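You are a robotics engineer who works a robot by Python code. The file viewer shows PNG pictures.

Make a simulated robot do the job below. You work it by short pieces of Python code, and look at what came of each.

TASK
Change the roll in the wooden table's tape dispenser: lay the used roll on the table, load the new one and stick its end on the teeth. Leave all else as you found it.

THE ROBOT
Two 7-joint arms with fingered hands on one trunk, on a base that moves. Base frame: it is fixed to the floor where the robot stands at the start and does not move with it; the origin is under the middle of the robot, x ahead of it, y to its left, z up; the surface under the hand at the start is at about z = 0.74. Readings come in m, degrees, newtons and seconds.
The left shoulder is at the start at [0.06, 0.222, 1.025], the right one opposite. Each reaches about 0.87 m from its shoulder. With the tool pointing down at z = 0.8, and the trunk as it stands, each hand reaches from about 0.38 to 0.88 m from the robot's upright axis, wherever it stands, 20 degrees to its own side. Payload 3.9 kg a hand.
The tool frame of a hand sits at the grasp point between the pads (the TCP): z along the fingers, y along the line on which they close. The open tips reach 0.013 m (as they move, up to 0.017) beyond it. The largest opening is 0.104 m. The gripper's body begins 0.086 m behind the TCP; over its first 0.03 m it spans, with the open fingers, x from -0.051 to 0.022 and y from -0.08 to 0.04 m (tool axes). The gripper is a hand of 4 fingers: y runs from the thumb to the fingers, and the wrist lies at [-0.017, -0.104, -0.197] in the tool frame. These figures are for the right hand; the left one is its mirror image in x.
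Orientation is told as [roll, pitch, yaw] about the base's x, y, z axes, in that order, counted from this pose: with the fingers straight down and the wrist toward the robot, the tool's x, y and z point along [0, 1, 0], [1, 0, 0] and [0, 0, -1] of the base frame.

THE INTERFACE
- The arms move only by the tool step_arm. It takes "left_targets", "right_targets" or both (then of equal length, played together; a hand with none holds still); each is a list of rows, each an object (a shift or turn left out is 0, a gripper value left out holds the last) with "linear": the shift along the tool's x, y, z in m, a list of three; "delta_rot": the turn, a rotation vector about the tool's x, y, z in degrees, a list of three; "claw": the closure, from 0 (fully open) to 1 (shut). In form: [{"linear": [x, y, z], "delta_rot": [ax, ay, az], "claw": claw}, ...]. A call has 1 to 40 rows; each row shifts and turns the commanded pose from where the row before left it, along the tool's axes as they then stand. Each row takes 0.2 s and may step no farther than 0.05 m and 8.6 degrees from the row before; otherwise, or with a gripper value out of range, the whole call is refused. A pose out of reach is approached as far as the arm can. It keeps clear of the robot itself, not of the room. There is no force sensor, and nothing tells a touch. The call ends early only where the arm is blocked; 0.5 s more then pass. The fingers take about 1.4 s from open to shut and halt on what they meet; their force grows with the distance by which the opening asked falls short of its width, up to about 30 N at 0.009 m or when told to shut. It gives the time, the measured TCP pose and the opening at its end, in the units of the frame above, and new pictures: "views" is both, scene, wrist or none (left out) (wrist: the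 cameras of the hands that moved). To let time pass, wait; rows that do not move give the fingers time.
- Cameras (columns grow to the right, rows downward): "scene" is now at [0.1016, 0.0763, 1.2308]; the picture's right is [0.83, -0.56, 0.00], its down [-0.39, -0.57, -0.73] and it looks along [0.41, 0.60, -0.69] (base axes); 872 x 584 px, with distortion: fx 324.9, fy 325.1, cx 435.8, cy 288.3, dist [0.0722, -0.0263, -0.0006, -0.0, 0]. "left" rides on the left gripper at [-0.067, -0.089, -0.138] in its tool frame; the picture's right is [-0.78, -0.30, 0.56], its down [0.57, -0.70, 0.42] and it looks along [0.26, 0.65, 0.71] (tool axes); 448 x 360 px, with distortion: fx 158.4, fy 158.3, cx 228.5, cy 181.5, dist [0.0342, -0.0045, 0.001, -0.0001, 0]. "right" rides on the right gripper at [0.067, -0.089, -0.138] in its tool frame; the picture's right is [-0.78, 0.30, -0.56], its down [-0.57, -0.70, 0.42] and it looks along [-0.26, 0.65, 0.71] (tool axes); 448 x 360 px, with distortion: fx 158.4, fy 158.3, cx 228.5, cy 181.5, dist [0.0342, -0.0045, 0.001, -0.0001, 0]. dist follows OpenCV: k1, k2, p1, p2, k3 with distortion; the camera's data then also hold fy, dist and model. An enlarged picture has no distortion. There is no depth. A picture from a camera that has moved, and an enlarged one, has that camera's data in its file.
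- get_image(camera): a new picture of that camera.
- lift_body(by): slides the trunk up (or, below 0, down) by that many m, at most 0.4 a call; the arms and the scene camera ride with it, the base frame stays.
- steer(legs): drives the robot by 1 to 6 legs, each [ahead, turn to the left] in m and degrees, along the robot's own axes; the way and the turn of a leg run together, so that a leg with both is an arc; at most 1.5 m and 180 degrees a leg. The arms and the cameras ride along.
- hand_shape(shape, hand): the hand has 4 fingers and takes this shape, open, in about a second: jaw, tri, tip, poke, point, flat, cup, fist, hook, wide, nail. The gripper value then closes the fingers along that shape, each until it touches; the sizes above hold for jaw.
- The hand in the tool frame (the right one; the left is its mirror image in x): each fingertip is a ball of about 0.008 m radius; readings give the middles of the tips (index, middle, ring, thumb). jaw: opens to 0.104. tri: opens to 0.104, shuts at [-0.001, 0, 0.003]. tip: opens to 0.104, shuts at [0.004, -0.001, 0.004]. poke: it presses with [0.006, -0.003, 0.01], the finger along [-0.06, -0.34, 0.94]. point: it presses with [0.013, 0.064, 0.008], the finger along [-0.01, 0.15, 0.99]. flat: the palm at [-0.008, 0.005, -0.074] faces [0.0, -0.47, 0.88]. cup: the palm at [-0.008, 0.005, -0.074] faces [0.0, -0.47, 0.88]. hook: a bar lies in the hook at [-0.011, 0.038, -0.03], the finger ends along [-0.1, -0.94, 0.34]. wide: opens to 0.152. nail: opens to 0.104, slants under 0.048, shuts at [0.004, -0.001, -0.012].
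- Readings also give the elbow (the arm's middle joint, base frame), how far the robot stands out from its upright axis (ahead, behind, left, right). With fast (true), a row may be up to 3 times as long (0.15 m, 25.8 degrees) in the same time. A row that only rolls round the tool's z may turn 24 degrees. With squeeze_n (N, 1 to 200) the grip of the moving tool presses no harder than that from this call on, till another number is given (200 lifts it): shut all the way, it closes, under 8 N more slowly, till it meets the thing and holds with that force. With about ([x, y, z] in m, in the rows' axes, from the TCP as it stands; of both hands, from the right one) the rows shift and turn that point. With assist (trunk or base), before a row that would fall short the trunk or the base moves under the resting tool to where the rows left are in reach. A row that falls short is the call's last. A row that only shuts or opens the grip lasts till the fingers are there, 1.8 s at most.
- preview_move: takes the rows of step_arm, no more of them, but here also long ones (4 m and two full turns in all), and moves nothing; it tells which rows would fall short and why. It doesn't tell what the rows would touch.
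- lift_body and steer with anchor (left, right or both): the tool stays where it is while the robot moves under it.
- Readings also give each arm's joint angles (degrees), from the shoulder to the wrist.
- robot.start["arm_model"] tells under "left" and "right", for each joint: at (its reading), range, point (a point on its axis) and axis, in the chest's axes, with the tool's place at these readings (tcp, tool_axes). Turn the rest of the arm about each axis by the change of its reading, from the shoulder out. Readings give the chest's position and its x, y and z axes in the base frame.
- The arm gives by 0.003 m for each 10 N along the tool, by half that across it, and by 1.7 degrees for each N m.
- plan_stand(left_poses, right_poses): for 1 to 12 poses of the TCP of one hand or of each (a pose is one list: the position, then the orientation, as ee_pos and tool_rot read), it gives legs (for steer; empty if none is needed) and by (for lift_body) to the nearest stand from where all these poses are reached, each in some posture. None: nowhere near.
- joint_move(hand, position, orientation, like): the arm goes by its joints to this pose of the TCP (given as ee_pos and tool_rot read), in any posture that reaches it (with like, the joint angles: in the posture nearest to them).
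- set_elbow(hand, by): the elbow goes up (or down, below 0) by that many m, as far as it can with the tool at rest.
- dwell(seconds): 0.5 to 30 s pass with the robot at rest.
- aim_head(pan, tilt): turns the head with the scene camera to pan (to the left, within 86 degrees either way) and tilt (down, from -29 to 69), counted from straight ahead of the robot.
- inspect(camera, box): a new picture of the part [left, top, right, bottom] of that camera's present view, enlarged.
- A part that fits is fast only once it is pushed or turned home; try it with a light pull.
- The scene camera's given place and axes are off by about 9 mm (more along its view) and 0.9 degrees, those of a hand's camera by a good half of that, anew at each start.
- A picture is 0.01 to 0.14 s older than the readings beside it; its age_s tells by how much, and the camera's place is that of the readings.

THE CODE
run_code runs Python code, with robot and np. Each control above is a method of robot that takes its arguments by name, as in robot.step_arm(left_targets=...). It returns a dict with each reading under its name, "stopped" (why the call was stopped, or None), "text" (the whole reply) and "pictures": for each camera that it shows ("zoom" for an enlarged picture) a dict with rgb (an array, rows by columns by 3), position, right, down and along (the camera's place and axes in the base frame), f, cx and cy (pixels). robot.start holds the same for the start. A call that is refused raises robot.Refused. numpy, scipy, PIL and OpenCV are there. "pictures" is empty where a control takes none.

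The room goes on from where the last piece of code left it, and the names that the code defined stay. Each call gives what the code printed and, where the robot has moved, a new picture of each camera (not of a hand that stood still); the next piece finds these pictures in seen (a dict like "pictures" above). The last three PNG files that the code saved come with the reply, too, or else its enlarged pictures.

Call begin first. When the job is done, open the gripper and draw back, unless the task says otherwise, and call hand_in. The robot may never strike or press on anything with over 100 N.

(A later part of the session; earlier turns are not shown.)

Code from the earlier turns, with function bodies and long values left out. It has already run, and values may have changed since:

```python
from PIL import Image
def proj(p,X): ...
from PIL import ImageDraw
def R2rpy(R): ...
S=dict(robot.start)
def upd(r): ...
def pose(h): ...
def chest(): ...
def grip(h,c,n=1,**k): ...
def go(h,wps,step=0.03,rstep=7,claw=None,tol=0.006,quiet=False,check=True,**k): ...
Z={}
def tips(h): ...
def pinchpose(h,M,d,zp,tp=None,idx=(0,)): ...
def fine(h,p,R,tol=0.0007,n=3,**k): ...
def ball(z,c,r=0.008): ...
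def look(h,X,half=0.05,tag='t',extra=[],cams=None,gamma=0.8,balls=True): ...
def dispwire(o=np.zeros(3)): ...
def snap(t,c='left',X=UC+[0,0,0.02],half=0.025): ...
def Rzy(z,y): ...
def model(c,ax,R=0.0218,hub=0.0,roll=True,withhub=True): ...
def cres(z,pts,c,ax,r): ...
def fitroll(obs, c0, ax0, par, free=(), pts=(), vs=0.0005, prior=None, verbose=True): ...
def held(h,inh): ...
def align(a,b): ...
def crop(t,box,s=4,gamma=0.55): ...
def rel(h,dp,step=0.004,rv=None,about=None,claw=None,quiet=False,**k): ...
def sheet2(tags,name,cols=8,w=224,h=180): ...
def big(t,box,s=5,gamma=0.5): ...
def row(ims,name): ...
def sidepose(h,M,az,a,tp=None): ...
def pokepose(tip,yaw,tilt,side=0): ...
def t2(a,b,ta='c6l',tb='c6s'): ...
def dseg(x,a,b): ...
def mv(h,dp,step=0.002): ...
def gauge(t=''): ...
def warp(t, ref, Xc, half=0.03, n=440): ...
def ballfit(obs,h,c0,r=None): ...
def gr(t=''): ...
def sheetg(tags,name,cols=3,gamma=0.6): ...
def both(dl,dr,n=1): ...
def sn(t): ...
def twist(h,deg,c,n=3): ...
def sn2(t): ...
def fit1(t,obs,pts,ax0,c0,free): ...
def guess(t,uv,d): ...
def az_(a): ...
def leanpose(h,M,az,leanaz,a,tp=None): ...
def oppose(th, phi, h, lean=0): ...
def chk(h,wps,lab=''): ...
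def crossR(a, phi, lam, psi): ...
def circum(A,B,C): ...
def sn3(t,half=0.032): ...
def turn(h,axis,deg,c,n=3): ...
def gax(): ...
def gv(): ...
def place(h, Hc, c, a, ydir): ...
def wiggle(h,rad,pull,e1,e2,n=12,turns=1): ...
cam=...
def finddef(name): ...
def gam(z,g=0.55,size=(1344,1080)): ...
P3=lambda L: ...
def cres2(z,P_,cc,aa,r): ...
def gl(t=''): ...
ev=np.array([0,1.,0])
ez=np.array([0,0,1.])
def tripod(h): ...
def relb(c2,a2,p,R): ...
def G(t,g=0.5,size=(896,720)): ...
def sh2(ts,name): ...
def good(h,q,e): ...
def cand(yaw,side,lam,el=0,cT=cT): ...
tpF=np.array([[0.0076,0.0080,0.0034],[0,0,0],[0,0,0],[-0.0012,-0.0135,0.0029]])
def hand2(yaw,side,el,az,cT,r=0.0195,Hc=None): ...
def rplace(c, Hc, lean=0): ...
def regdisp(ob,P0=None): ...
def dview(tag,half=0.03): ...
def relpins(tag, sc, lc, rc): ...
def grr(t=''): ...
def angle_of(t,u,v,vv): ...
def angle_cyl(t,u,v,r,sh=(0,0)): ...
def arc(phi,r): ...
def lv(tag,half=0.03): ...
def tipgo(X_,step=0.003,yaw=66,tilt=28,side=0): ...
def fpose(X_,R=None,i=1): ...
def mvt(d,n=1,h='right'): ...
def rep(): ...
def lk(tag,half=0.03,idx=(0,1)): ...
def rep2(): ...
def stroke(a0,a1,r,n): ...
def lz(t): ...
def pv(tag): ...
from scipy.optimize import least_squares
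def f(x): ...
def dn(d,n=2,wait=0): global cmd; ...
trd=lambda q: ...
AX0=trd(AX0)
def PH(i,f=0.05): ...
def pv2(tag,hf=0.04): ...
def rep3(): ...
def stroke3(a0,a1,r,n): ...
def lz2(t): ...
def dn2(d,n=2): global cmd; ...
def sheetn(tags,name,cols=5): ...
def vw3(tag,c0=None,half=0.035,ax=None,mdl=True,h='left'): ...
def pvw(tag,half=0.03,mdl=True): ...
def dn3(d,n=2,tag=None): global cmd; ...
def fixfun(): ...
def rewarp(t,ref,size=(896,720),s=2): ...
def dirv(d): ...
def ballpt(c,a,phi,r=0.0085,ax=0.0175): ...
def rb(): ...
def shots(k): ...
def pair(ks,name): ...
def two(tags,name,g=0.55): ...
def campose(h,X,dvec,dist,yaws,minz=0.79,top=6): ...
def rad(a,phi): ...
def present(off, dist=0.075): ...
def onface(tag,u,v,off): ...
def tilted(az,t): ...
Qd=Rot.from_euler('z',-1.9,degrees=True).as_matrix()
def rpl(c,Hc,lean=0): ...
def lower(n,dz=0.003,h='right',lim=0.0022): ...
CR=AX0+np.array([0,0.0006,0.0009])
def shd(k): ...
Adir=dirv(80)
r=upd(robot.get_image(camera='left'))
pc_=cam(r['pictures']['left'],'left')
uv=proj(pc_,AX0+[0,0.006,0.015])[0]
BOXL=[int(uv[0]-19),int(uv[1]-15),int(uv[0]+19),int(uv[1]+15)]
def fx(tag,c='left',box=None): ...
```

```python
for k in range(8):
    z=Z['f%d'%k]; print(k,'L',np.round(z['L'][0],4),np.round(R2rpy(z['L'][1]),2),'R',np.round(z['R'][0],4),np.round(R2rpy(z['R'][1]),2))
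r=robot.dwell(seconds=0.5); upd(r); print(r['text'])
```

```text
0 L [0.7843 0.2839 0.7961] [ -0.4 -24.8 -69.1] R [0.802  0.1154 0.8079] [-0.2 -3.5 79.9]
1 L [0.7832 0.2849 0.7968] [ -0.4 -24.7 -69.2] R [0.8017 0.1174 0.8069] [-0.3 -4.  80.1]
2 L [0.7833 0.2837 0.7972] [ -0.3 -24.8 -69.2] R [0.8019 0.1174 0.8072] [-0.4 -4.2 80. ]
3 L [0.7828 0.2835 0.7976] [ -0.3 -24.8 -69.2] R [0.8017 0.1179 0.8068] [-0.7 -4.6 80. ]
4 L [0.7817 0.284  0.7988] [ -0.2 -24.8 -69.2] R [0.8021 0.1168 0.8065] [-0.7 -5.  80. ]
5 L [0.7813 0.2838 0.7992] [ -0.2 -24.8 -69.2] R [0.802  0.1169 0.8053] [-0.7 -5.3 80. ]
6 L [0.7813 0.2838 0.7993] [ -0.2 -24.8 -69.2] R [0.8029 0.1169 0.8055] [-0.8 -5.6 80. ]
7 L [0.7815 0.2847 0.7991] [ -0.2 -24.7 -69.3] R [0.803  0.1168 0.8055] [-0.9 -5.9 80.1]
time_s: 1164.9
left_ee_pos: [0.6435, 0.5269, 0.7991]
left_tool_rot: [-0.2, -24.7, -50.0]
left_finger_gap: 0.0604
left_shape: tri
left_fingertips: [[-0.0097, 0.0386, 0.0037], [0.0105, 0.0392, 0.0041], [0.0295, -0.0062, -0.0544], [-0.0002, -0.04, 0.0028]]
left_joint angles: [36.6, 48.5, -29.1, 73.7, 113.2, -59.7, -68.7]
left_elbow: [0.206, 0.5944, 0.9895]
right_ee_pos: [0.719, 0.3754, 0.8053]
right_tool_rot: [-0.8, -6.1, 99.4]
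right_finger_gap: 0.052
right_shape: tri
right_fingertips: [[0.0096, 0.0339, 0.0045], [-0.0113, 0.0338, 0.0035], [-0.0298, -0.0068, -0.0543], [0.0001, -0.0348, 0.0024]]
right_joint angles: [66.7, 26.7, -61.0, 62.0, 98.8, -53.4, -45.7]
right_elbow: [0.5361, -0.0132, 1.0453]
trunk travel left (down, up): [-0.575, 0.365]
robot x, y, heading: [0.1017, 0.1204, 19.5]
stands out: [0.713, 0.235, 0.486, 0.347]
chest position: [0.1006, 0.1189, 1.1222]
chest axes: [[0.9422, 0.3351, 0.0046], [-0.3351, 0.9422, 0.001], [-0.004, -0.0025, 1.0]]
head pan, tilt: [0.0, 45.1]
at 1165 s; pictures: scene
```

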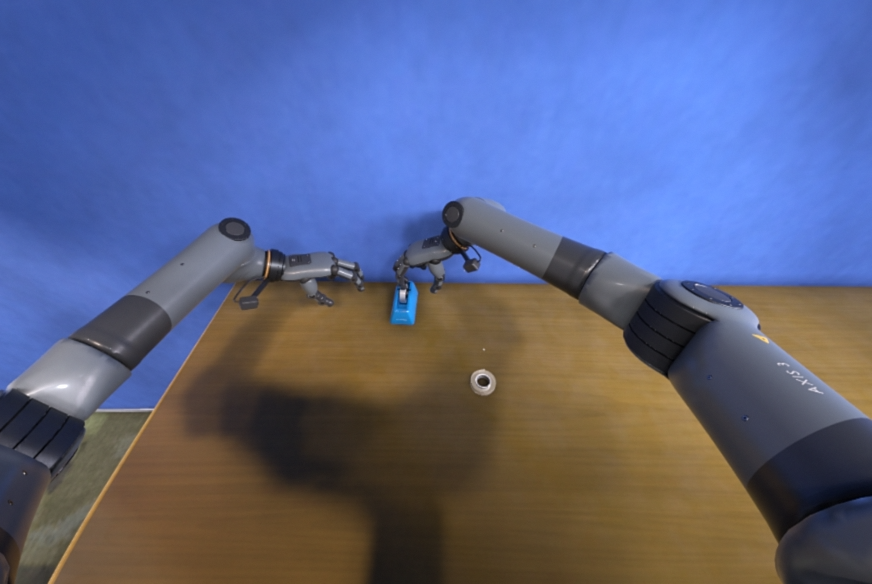

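```python
import cv2
def gray(t): return cv2.cvtColor(Z[t]['rgb'],cv2.COLOR_RGB2GRAY).astype(np.float32)
print(Z['f7']['rgb'].shape)
def shift(t0,t1,box,init=(0,0)):
    a=gray(t0); b=gray(t1); m=np.zeros(a.shape,np.uint8)
    cv2.fillPoly(m,[np.array(box,np.int32)],255)
    a=cv2.GaussianBlur(a,(0,0),1.0); b=cv2.GaussianBlur(b,(0,0),1.0)
    ys,xs=np.nonzero(m); from scipy.ndimage import map_coordinates as mc
    def f(x):
        v=mc(b,[ys+x[1],xs+x[0]],order=1,mode='nearest'); return v*x[2]+x[3]-a[ys,xs]
    s=least_squares(f,[init[0],init[1],1,0],diff_step=None,x_scale=[1,1,0.01,1],loss='soft_l1',f_scale=3); return s.x[:2]
# regions in f7 (448x360 px): roll face + rim, and dispenser wall edges
RROLL=[(285,120),(335,135),(385,165),(375,178),(330,197),(300,207),(262,208),(225,213),(205,235),(190,245),(158,262),(146,262),(150,232),(166,200),(200,178),(262,165),(268,135)]
RDISP=[(150,288),(205,258),(222,262),(240,256),(248,240),(300,222),(440,168),(440,200),(240,280),(150,310)]
def creep(t,t0='f7'):
    d=shift(t0,t,RDISP); r_=shift(t0,t,RROLL,d); print(t,'disp',np.round(d,2),'roll-disp (mm)',np.round((r_-d)/7.0,3))
for k in (6,5): creep('f%d'%k)
for k in range(4):
    upd(robot.dwell(seconds=30)); fx('g%d'%k); creep('g%d'%k); print(pose('right')[0],S['right_fingertips'][:2])
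im=Image.fromarray(Z['g3']['rgb']).resize((896,720)); d=ImageDraw.Draw(im)
for P_ in (RROLL,RDISP): d.polygon([(2*x,2*y) for x,y in P_],outline=(255,0,0))
im.save('a.png')
```

```text
(358, 448, 3)
f6 disp [-0.22 -4.28] roll-disp (mm) [ 0.128 -0.099]
f5 disp [-0.06 -4.68] roll-disp (mm) [ 0.219 -0.102]
g0 disp [-0.22 -0.48] roll-disp (mm) [-0.705  0.48 ]
[0.8042 0.1179 0.8055] [[0.0096, 0.0339, 0.0045], [-0.0113, 0.0338, 0.0035]]
g1 disp [-0.93 -2.24] roll-disp (mm) [-0.611  0.531]
[0.804  0.1184 0.8056] [[0.01, 0.0326, 0.0037], [-0.0113, 0.0338, 0.0035]]
g2 disp [0. 0.] roll-disp (mm) [-0.648  0.152]
[0.8043 0.1174 0.8069] [[0.0096, 0.0342, 0.0033], [-0.0113, 0.0338, 0.0035]]
g3 disp [-0.42 -2.7 ] roll-disp (mm) [-0.568  0.558]
[0.8041 0.1175 0.807 ] [[0.0096, 0.0342, 0.0033], [-0.0113, 0.0338, 0.0035]]
at 1285 s; pictures: scene, a.png
```

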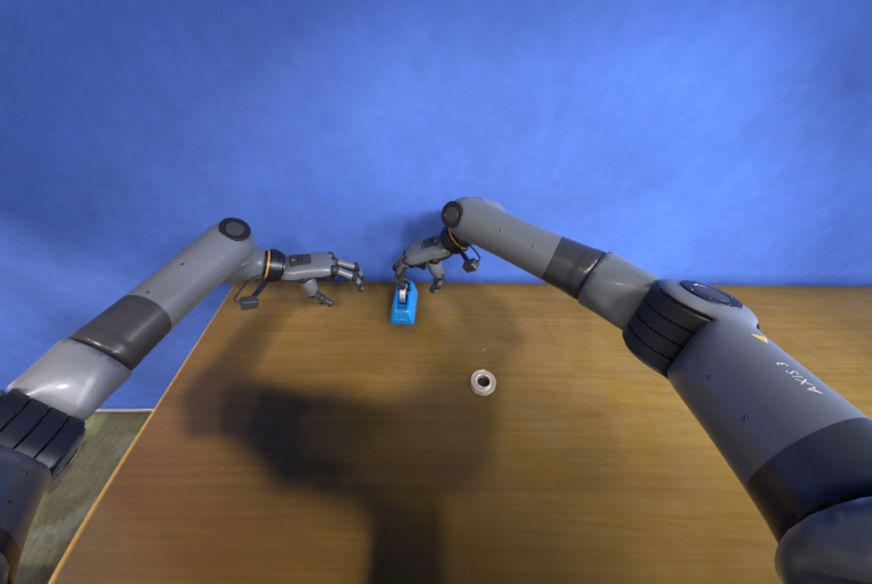

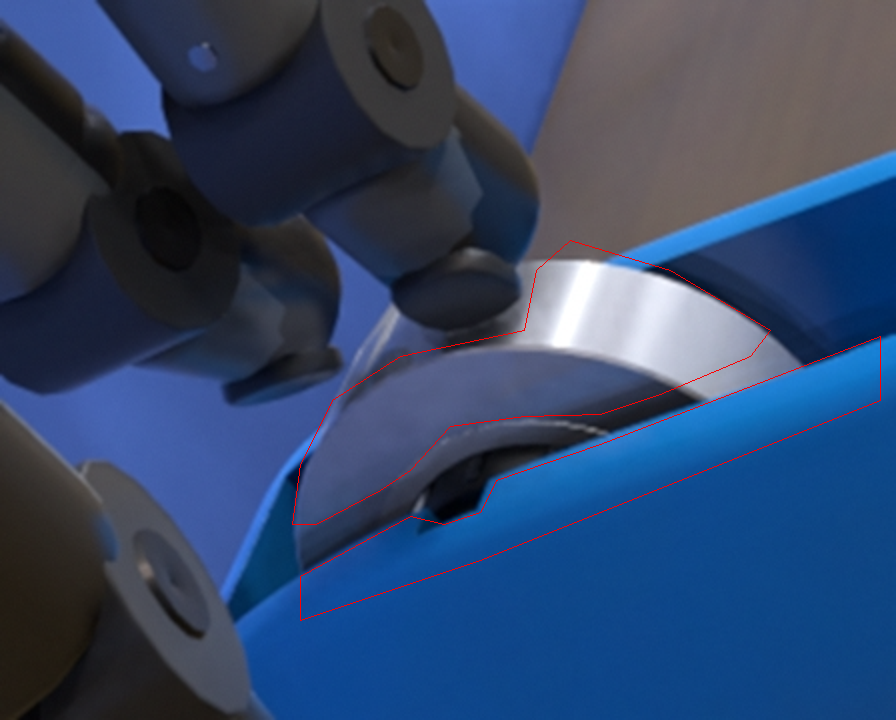

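```python
shd(7)
two(['f7','g3','e6r','e7r'],'a.png',g=0.6); two(['e6s','e7s'],'b.png',g=0.6)
```

```text
at 1285 s; pictures: a.png, b.png
```

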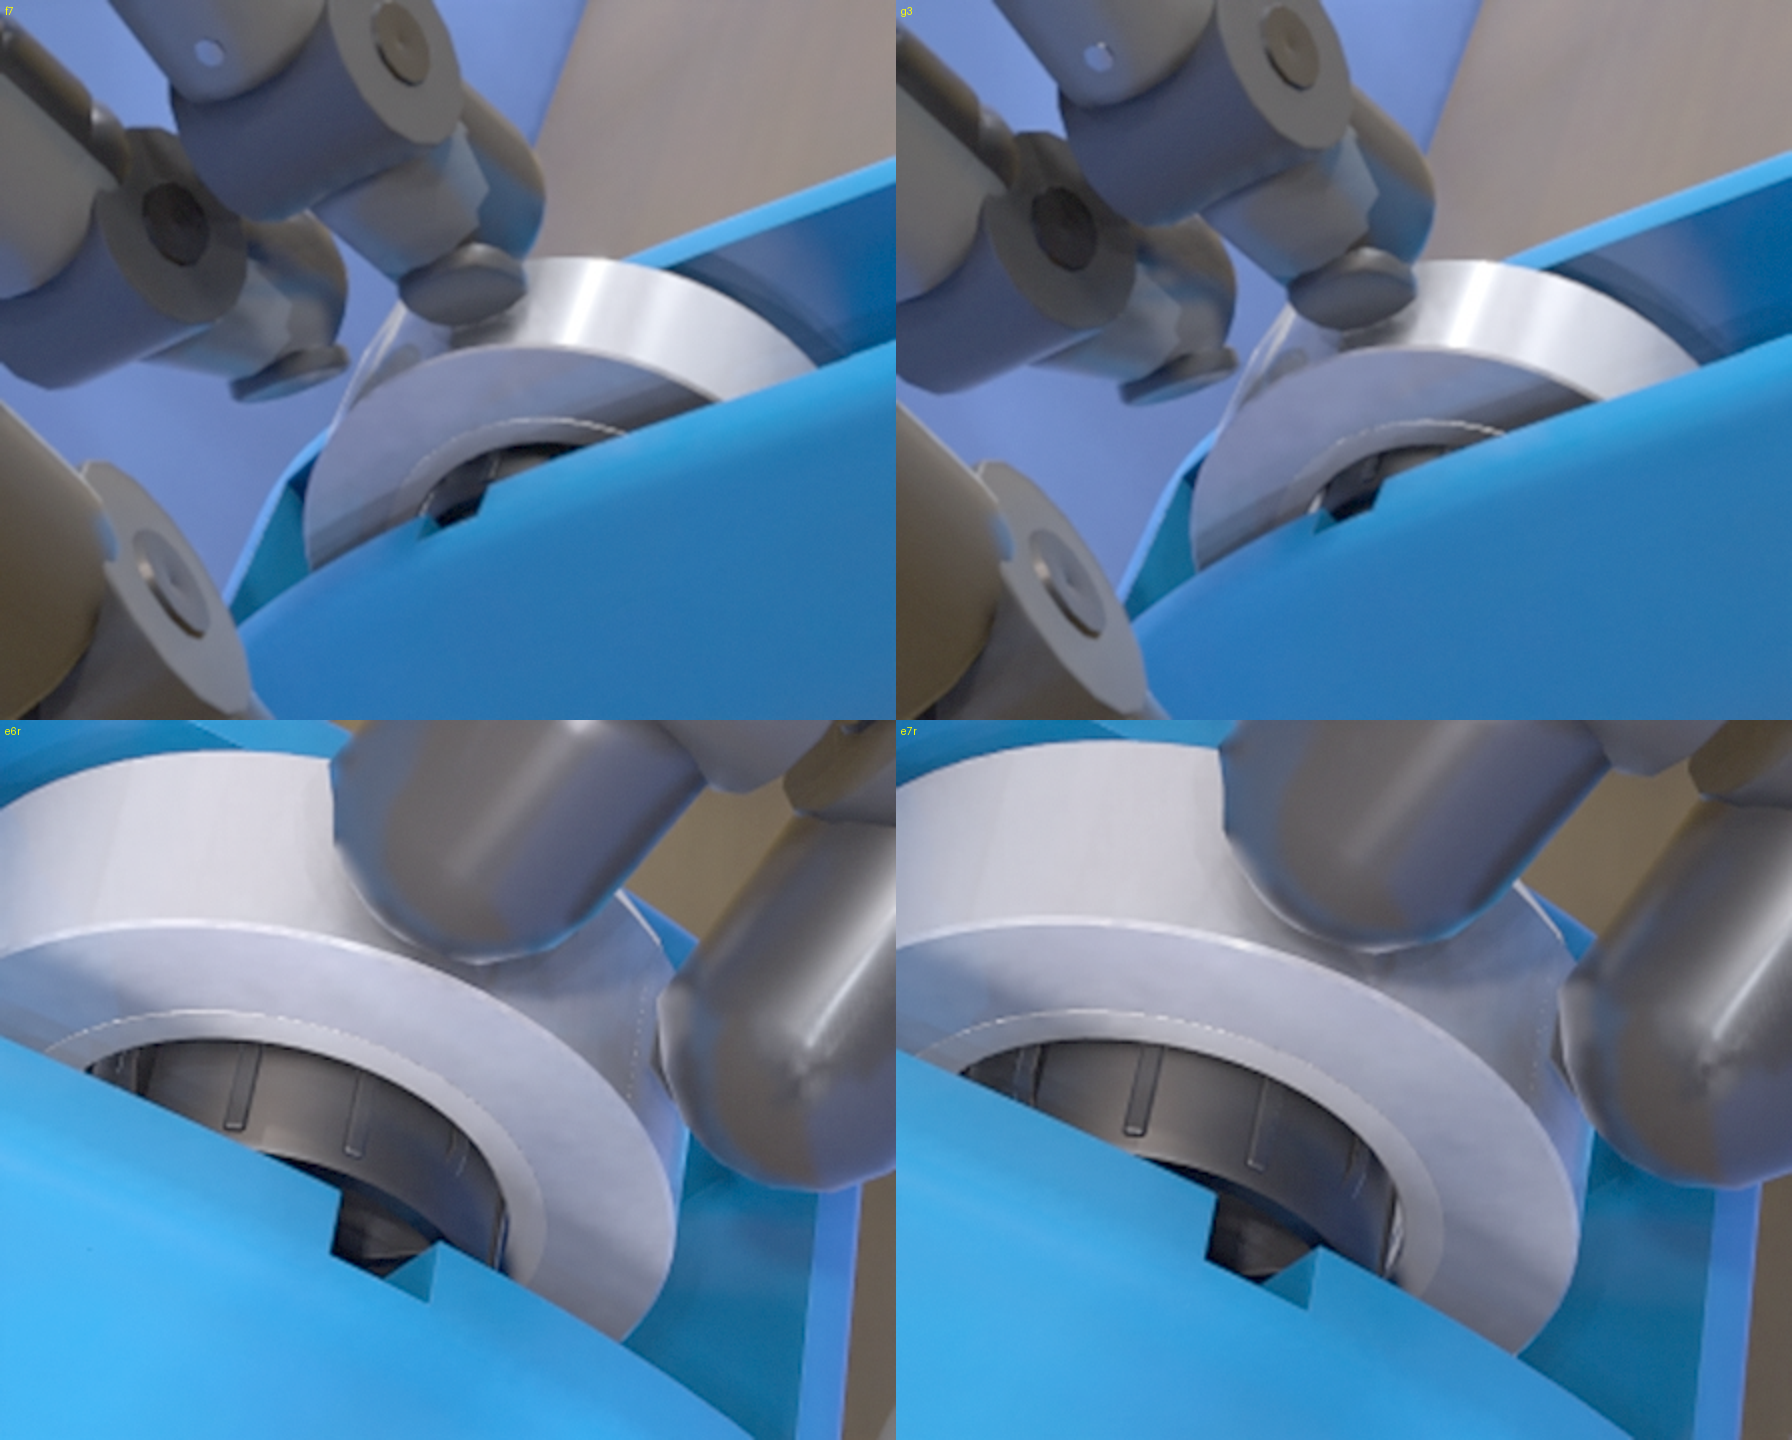

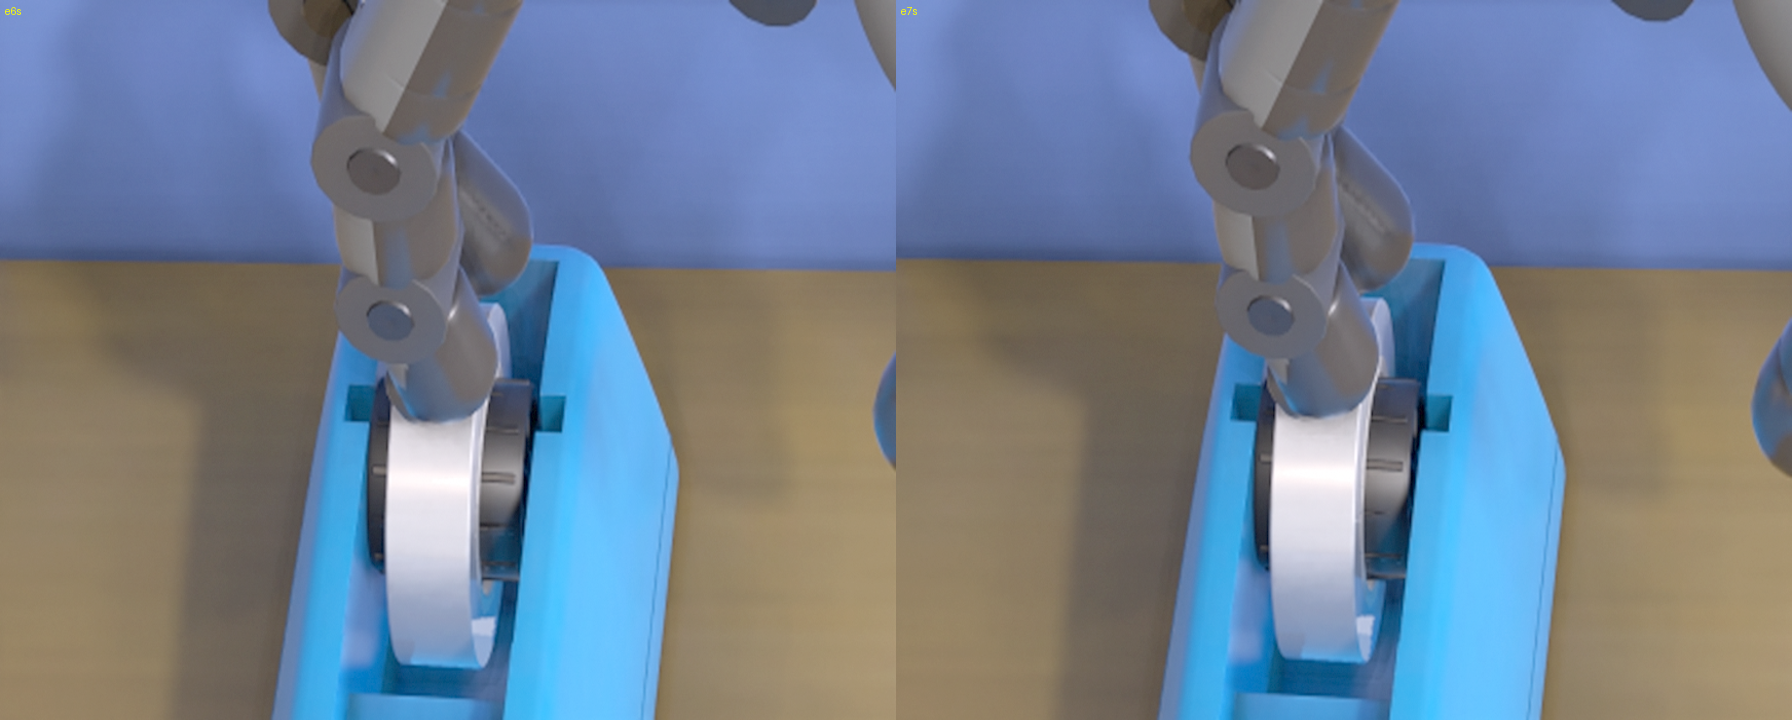

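```python
for k,dz in enumerate([0.007,0.006,0.005,0.003,0.002,0.002]):
    dn3(np.array([0,0,dz])+(Adir*0.0004 if k<3 else 0),3); fx('h%d'%k)
shd(8)
two(['h0','h1','h2','h3','h4','h5'],'a.png',g=0.6); two(['e7r','e8r','e7s','e8s'],'b.png',g=0.6)
```

```text
cmd -15.4 lag f/s/z [ 4.6 -0.8 13.8] F [11. 32. 47.] rot [ 2.  -1.1 -0.1] idx [0.0102, 0.0331, 0.0038] t 1286.0 None
cmd -9.4 lag f/s/z [ 2.2 -1.4  9.1] F [12. 14. 31.] rot [ 1.2 -0.8 -0. ] idx [0.0101, 0.0335, 0.0038] t 1287.1 None
cmd -4.4 lag f/s/z [1.9 0.6 5. ] F [-2. 14. 17.] rot [ 0.5 -0.6 -0. ] idx [0.0094, 0.0326, 0.0041] t 1288.2 None
cmd -1.4 lag f/s/z [0.1 0.4 1.5] F [-2.  1.  5.] rot [ 0.1 -0.4 -0.2] idx [0.0094, 0.0318, 0.0028] t 1289.3 None
cmd 0.6 lag f/s/z [-0.1 -0.6  0.6] F [ 4. -1.  2.] rot [ 0.  -0.3 -0.1] idx [0.0096, 0.0339, 0.0033] t 1290.6 None
cmd 2.6 lag f/s/z [-0.6 -0.3  0. ] F [ 1. -4. -0.] rot [-0.1 -0.2 -0. ] idx [0.0096, 0.0339, 0.0033] t 1291.6 None
at 1292 s; pictures: scene, right, b.png
```

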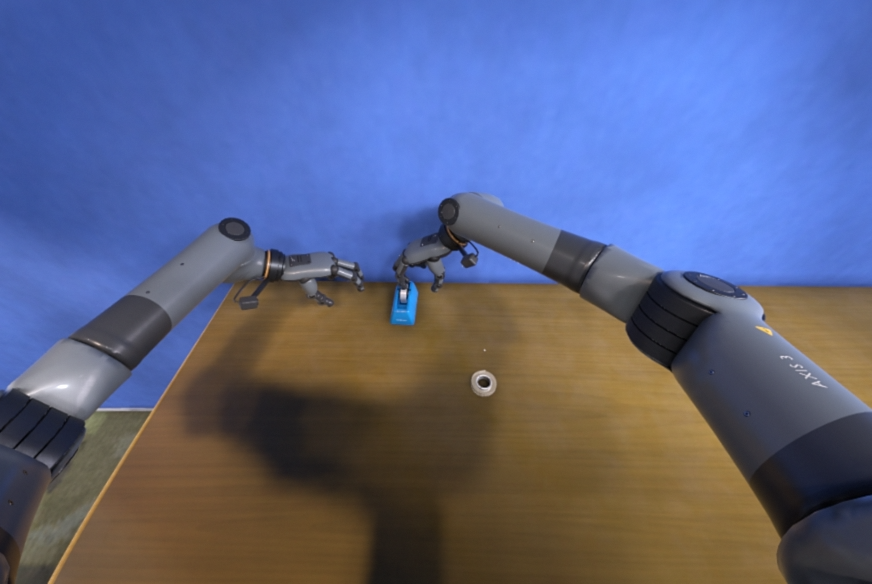

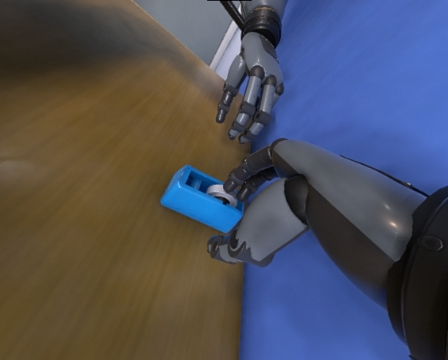

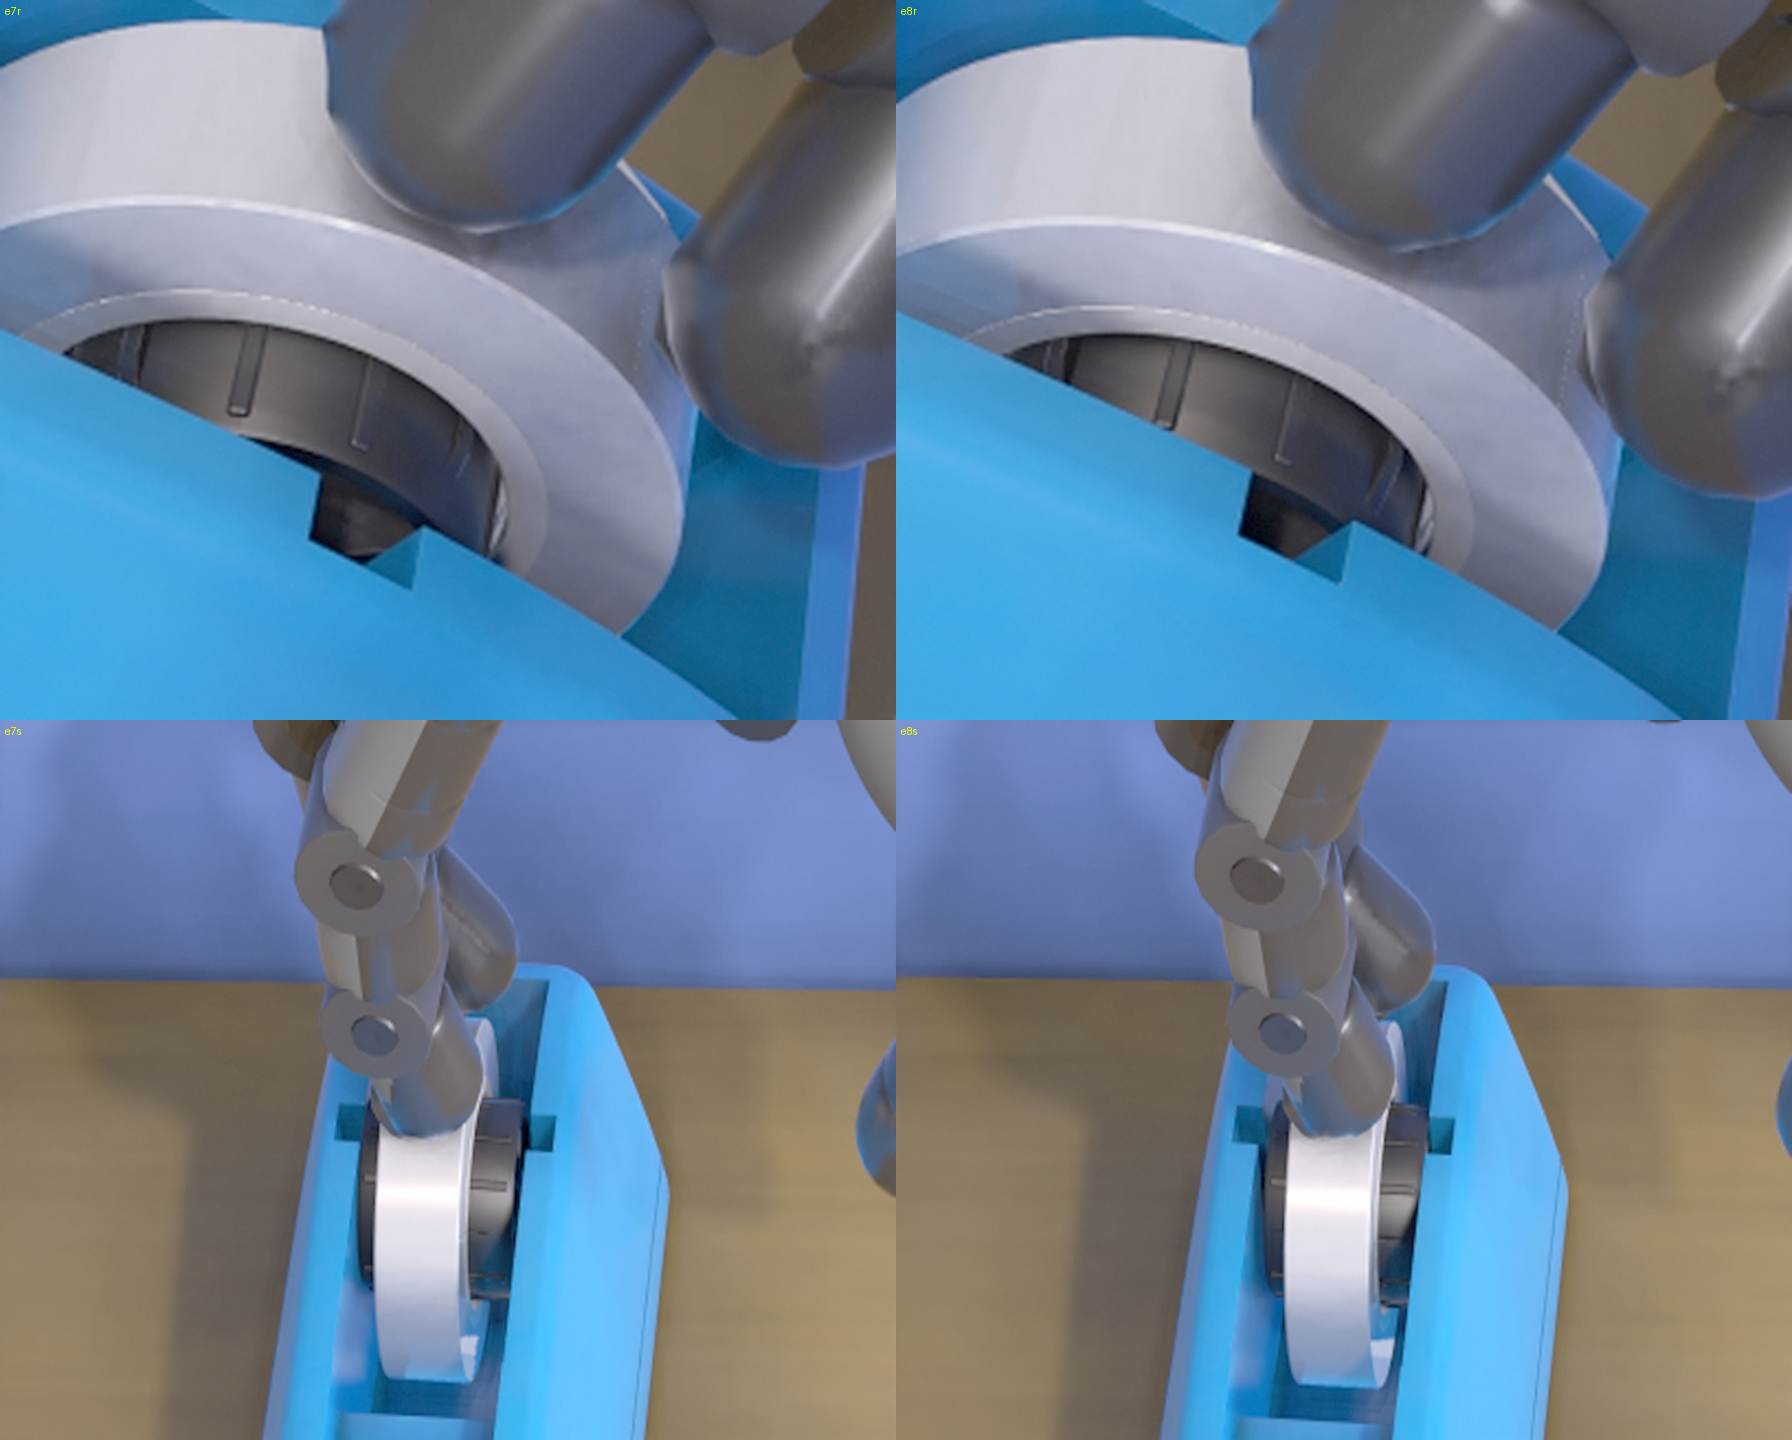

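```python
two(['f0','h3','h4','h5'],'a.png',g=0.6); two(['e3r','e8r','e3','e8'],'b.png',g=0.6)
for t in ['h0','h1','h2','h3','h4','h5','f0','f1']:
    d=shift('f7',t,RDISP,{'h0':(0,-9),'h1':(1,-16),'h2':(2,-22),'f1':(3,-27)}.get(t,(3,-27))); r_=shift('f7',t,RROLL,d); print(t,np.round(d,1),np.round((r_-d)/7,2))
```

```text
h0 [-0.1 -6.1] [-0.23  0.46]
h1 [  1.  -14.1] [-0.01  0.21]
h2 [  1.8 -21.6] [-0.01 -0.36]
h3 [  3.  -26.5] [ 0.17 -0.85]
h4 [  3.4 -24.2] [ 0.63 -0.87]
h5 [  3.1 -26.3] [ 0.44 -1.21]
f0 [  4.5 -22.7] [ 0.49 -0.56]
f1 [  3.6 -23. ] [ 0.51 -0.58]
at 1292 s; pictures: a.png, b.png
```

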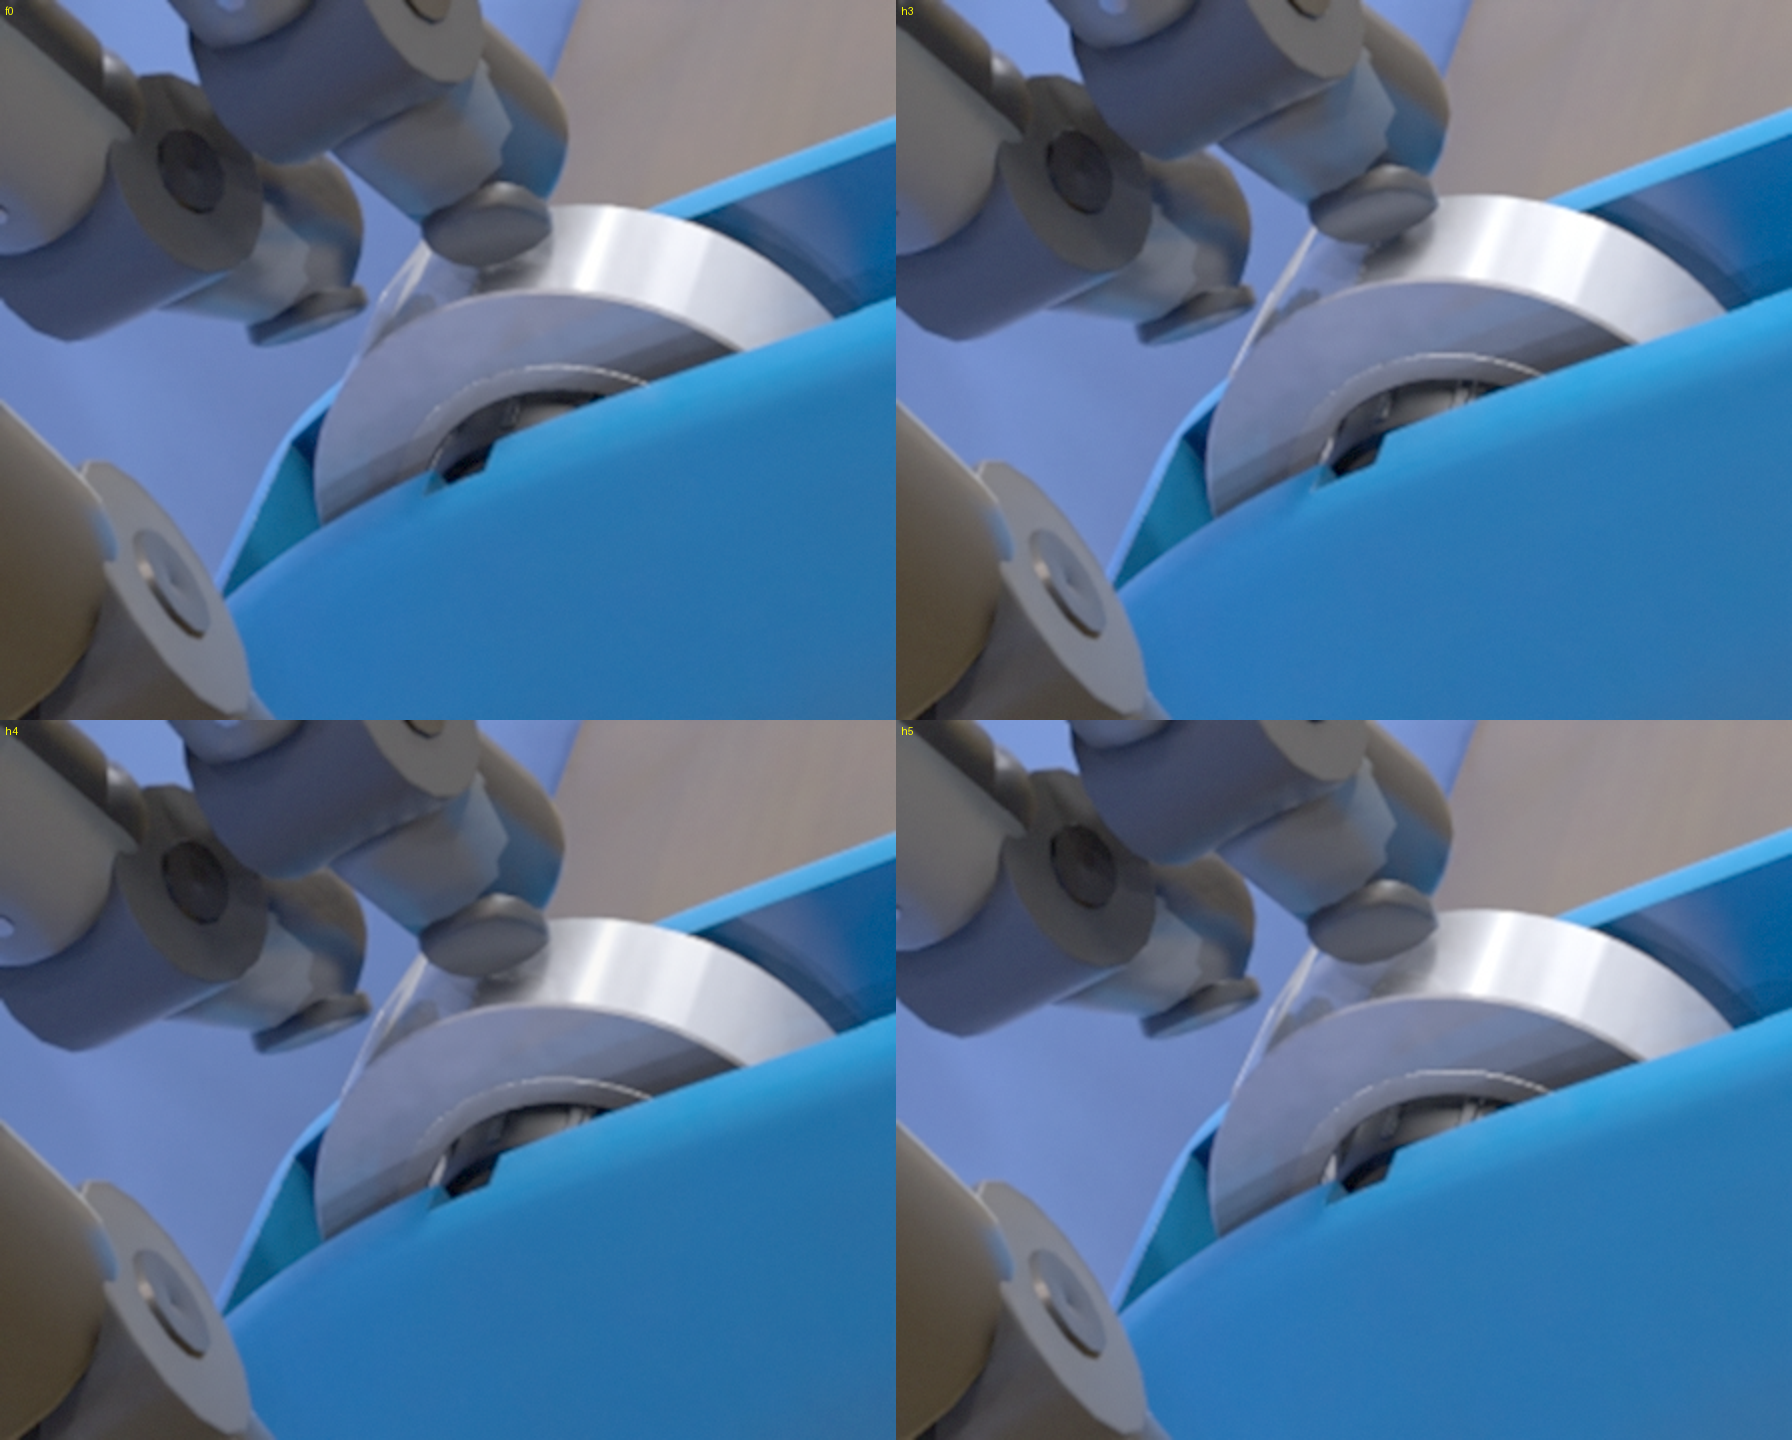

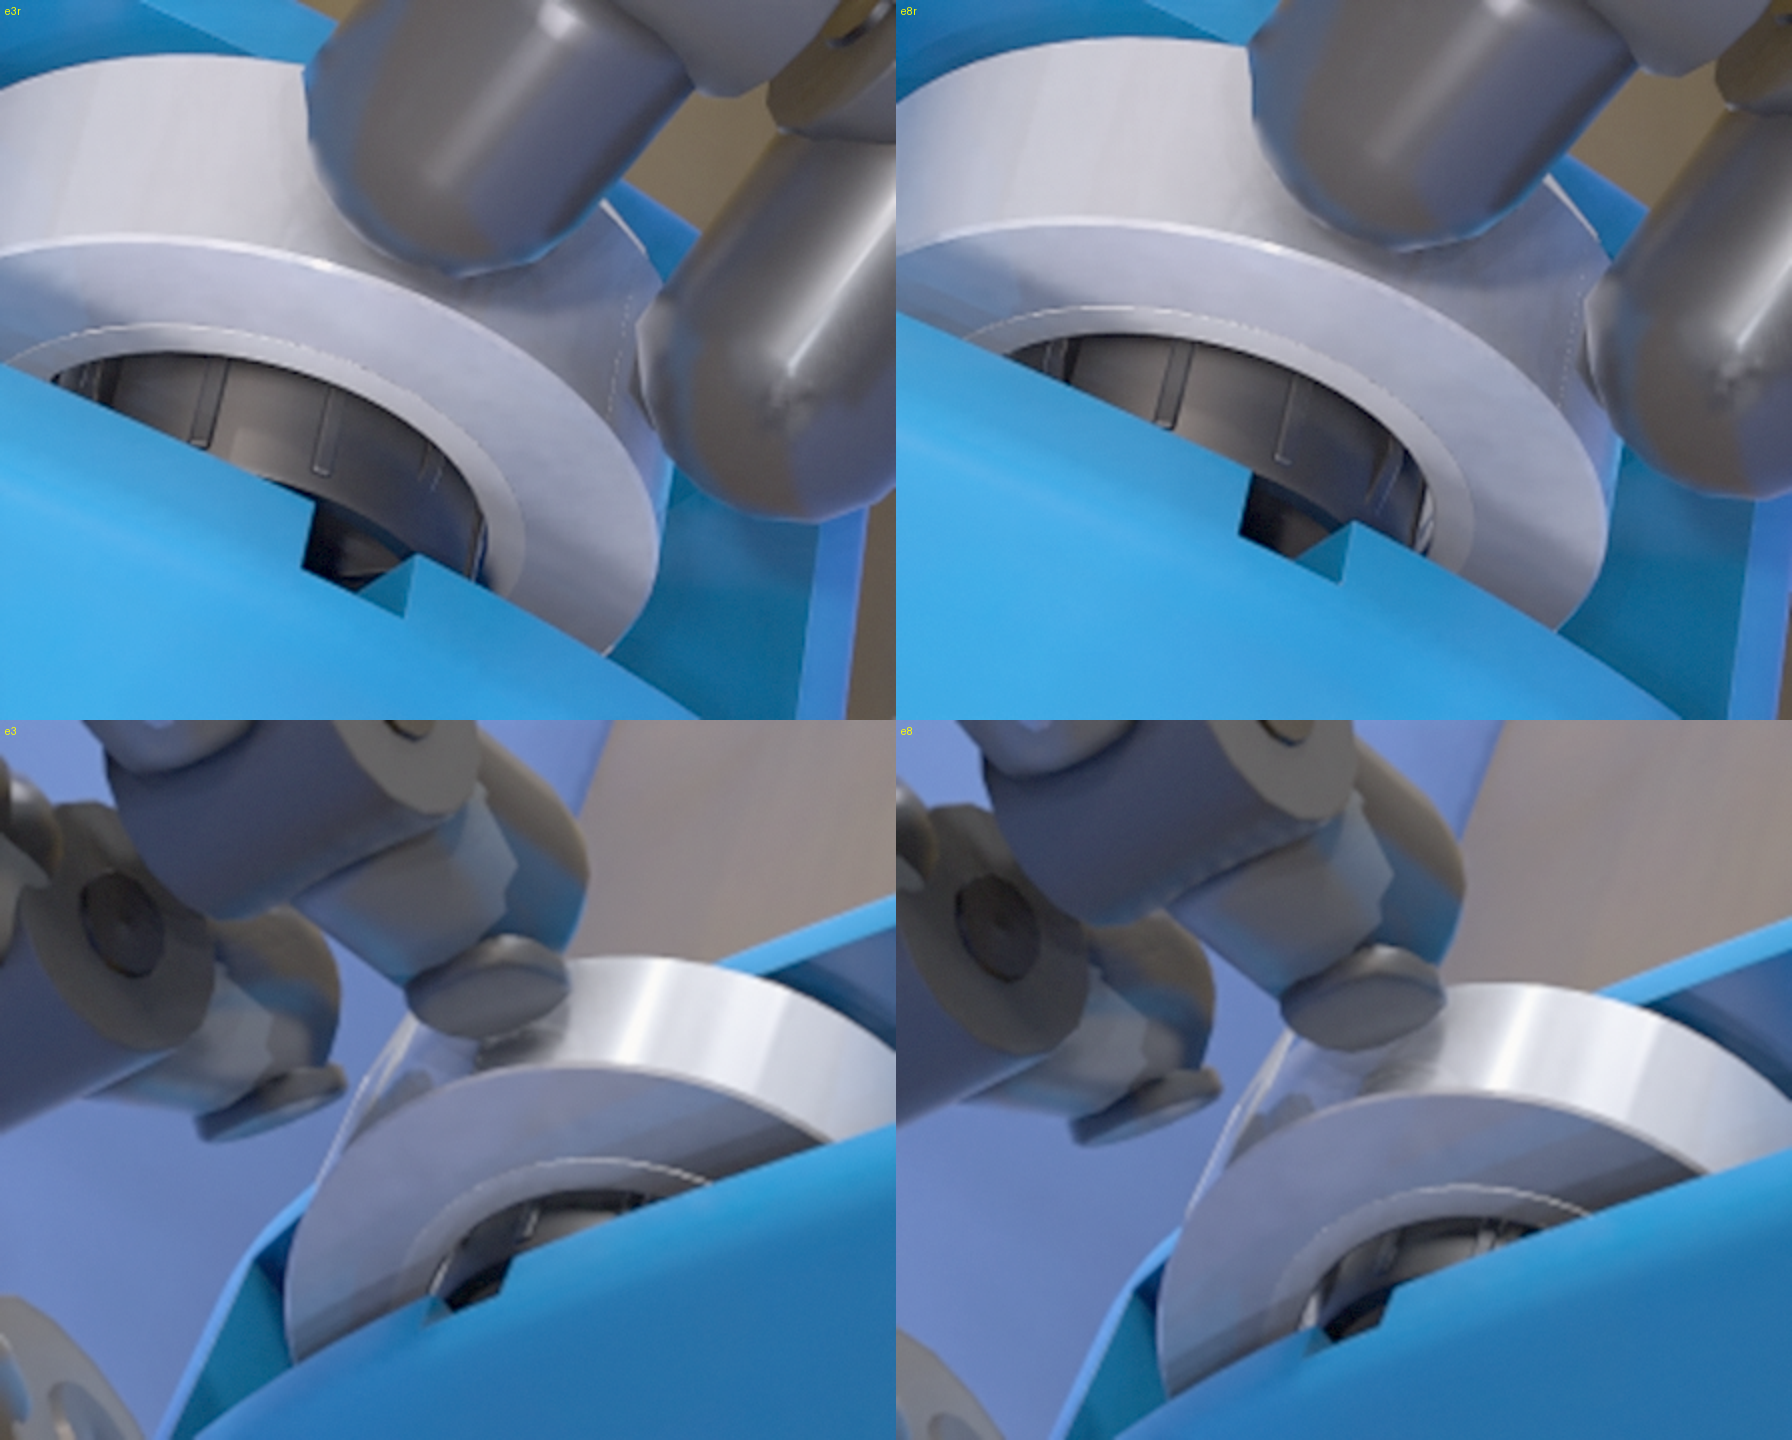

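```python
mvt([0,0,0.03],4)
upd(robot.hand_shape(shape='tip',hand='right')); S['right_shape']='tip'
grip('right',0.76,1); print(S['right_fingertips'])
pX,RX=pinchpose('right',AX0+np.array([0,0.0005,0.0225]),Qd@ev,-ez,tp=tpF); print(pX,R2rpy(RX))
go('right',[(pX+[0,0,0.03],RX)],step=0.01,rstep=5)
fine('right',pX+[0,0,0.012],RX,step=0.005)
dview('d9')
print(tips('right')[[0,3]]-AX0)
```

```text
[[0.0079, 0.0193, 0.0042], [-0.0116, -0.0026, -0.0463], [-0.0298, -0.0068, -0.0543], [-0.0002, -0.0212, 0.0026]]
[0.8114 0.1541 0.8014] [ 0.4671 -1.1411 65.8359]
right pos [0.8107 0.154  0.8324] rpy [ 0.5 -1.4 65.8] gap 0.0237 q [73.5, 25.9, -69.8, 66.5, 88.5, -47.8, -16.1] elbow [ 0.5087 -0.1728  1.0729] t 1297.2
right pos [0.8116 0.1542 0.8136] rpy [ 0.5 -1.2 65.8] gap 0.0237 q [72.1, 24.5, -70.0, 64.8, 88.0, -46.8, -17.5] elbow [ 0.5097 -0.171   1.0636] t 1299.3
[[ 0.0049  0.0227  0.0342]
 [-0.0043 -0.0175  0.0349]]
at 1299 s; pictures: scene, right, a.png, b.png, c.png
```

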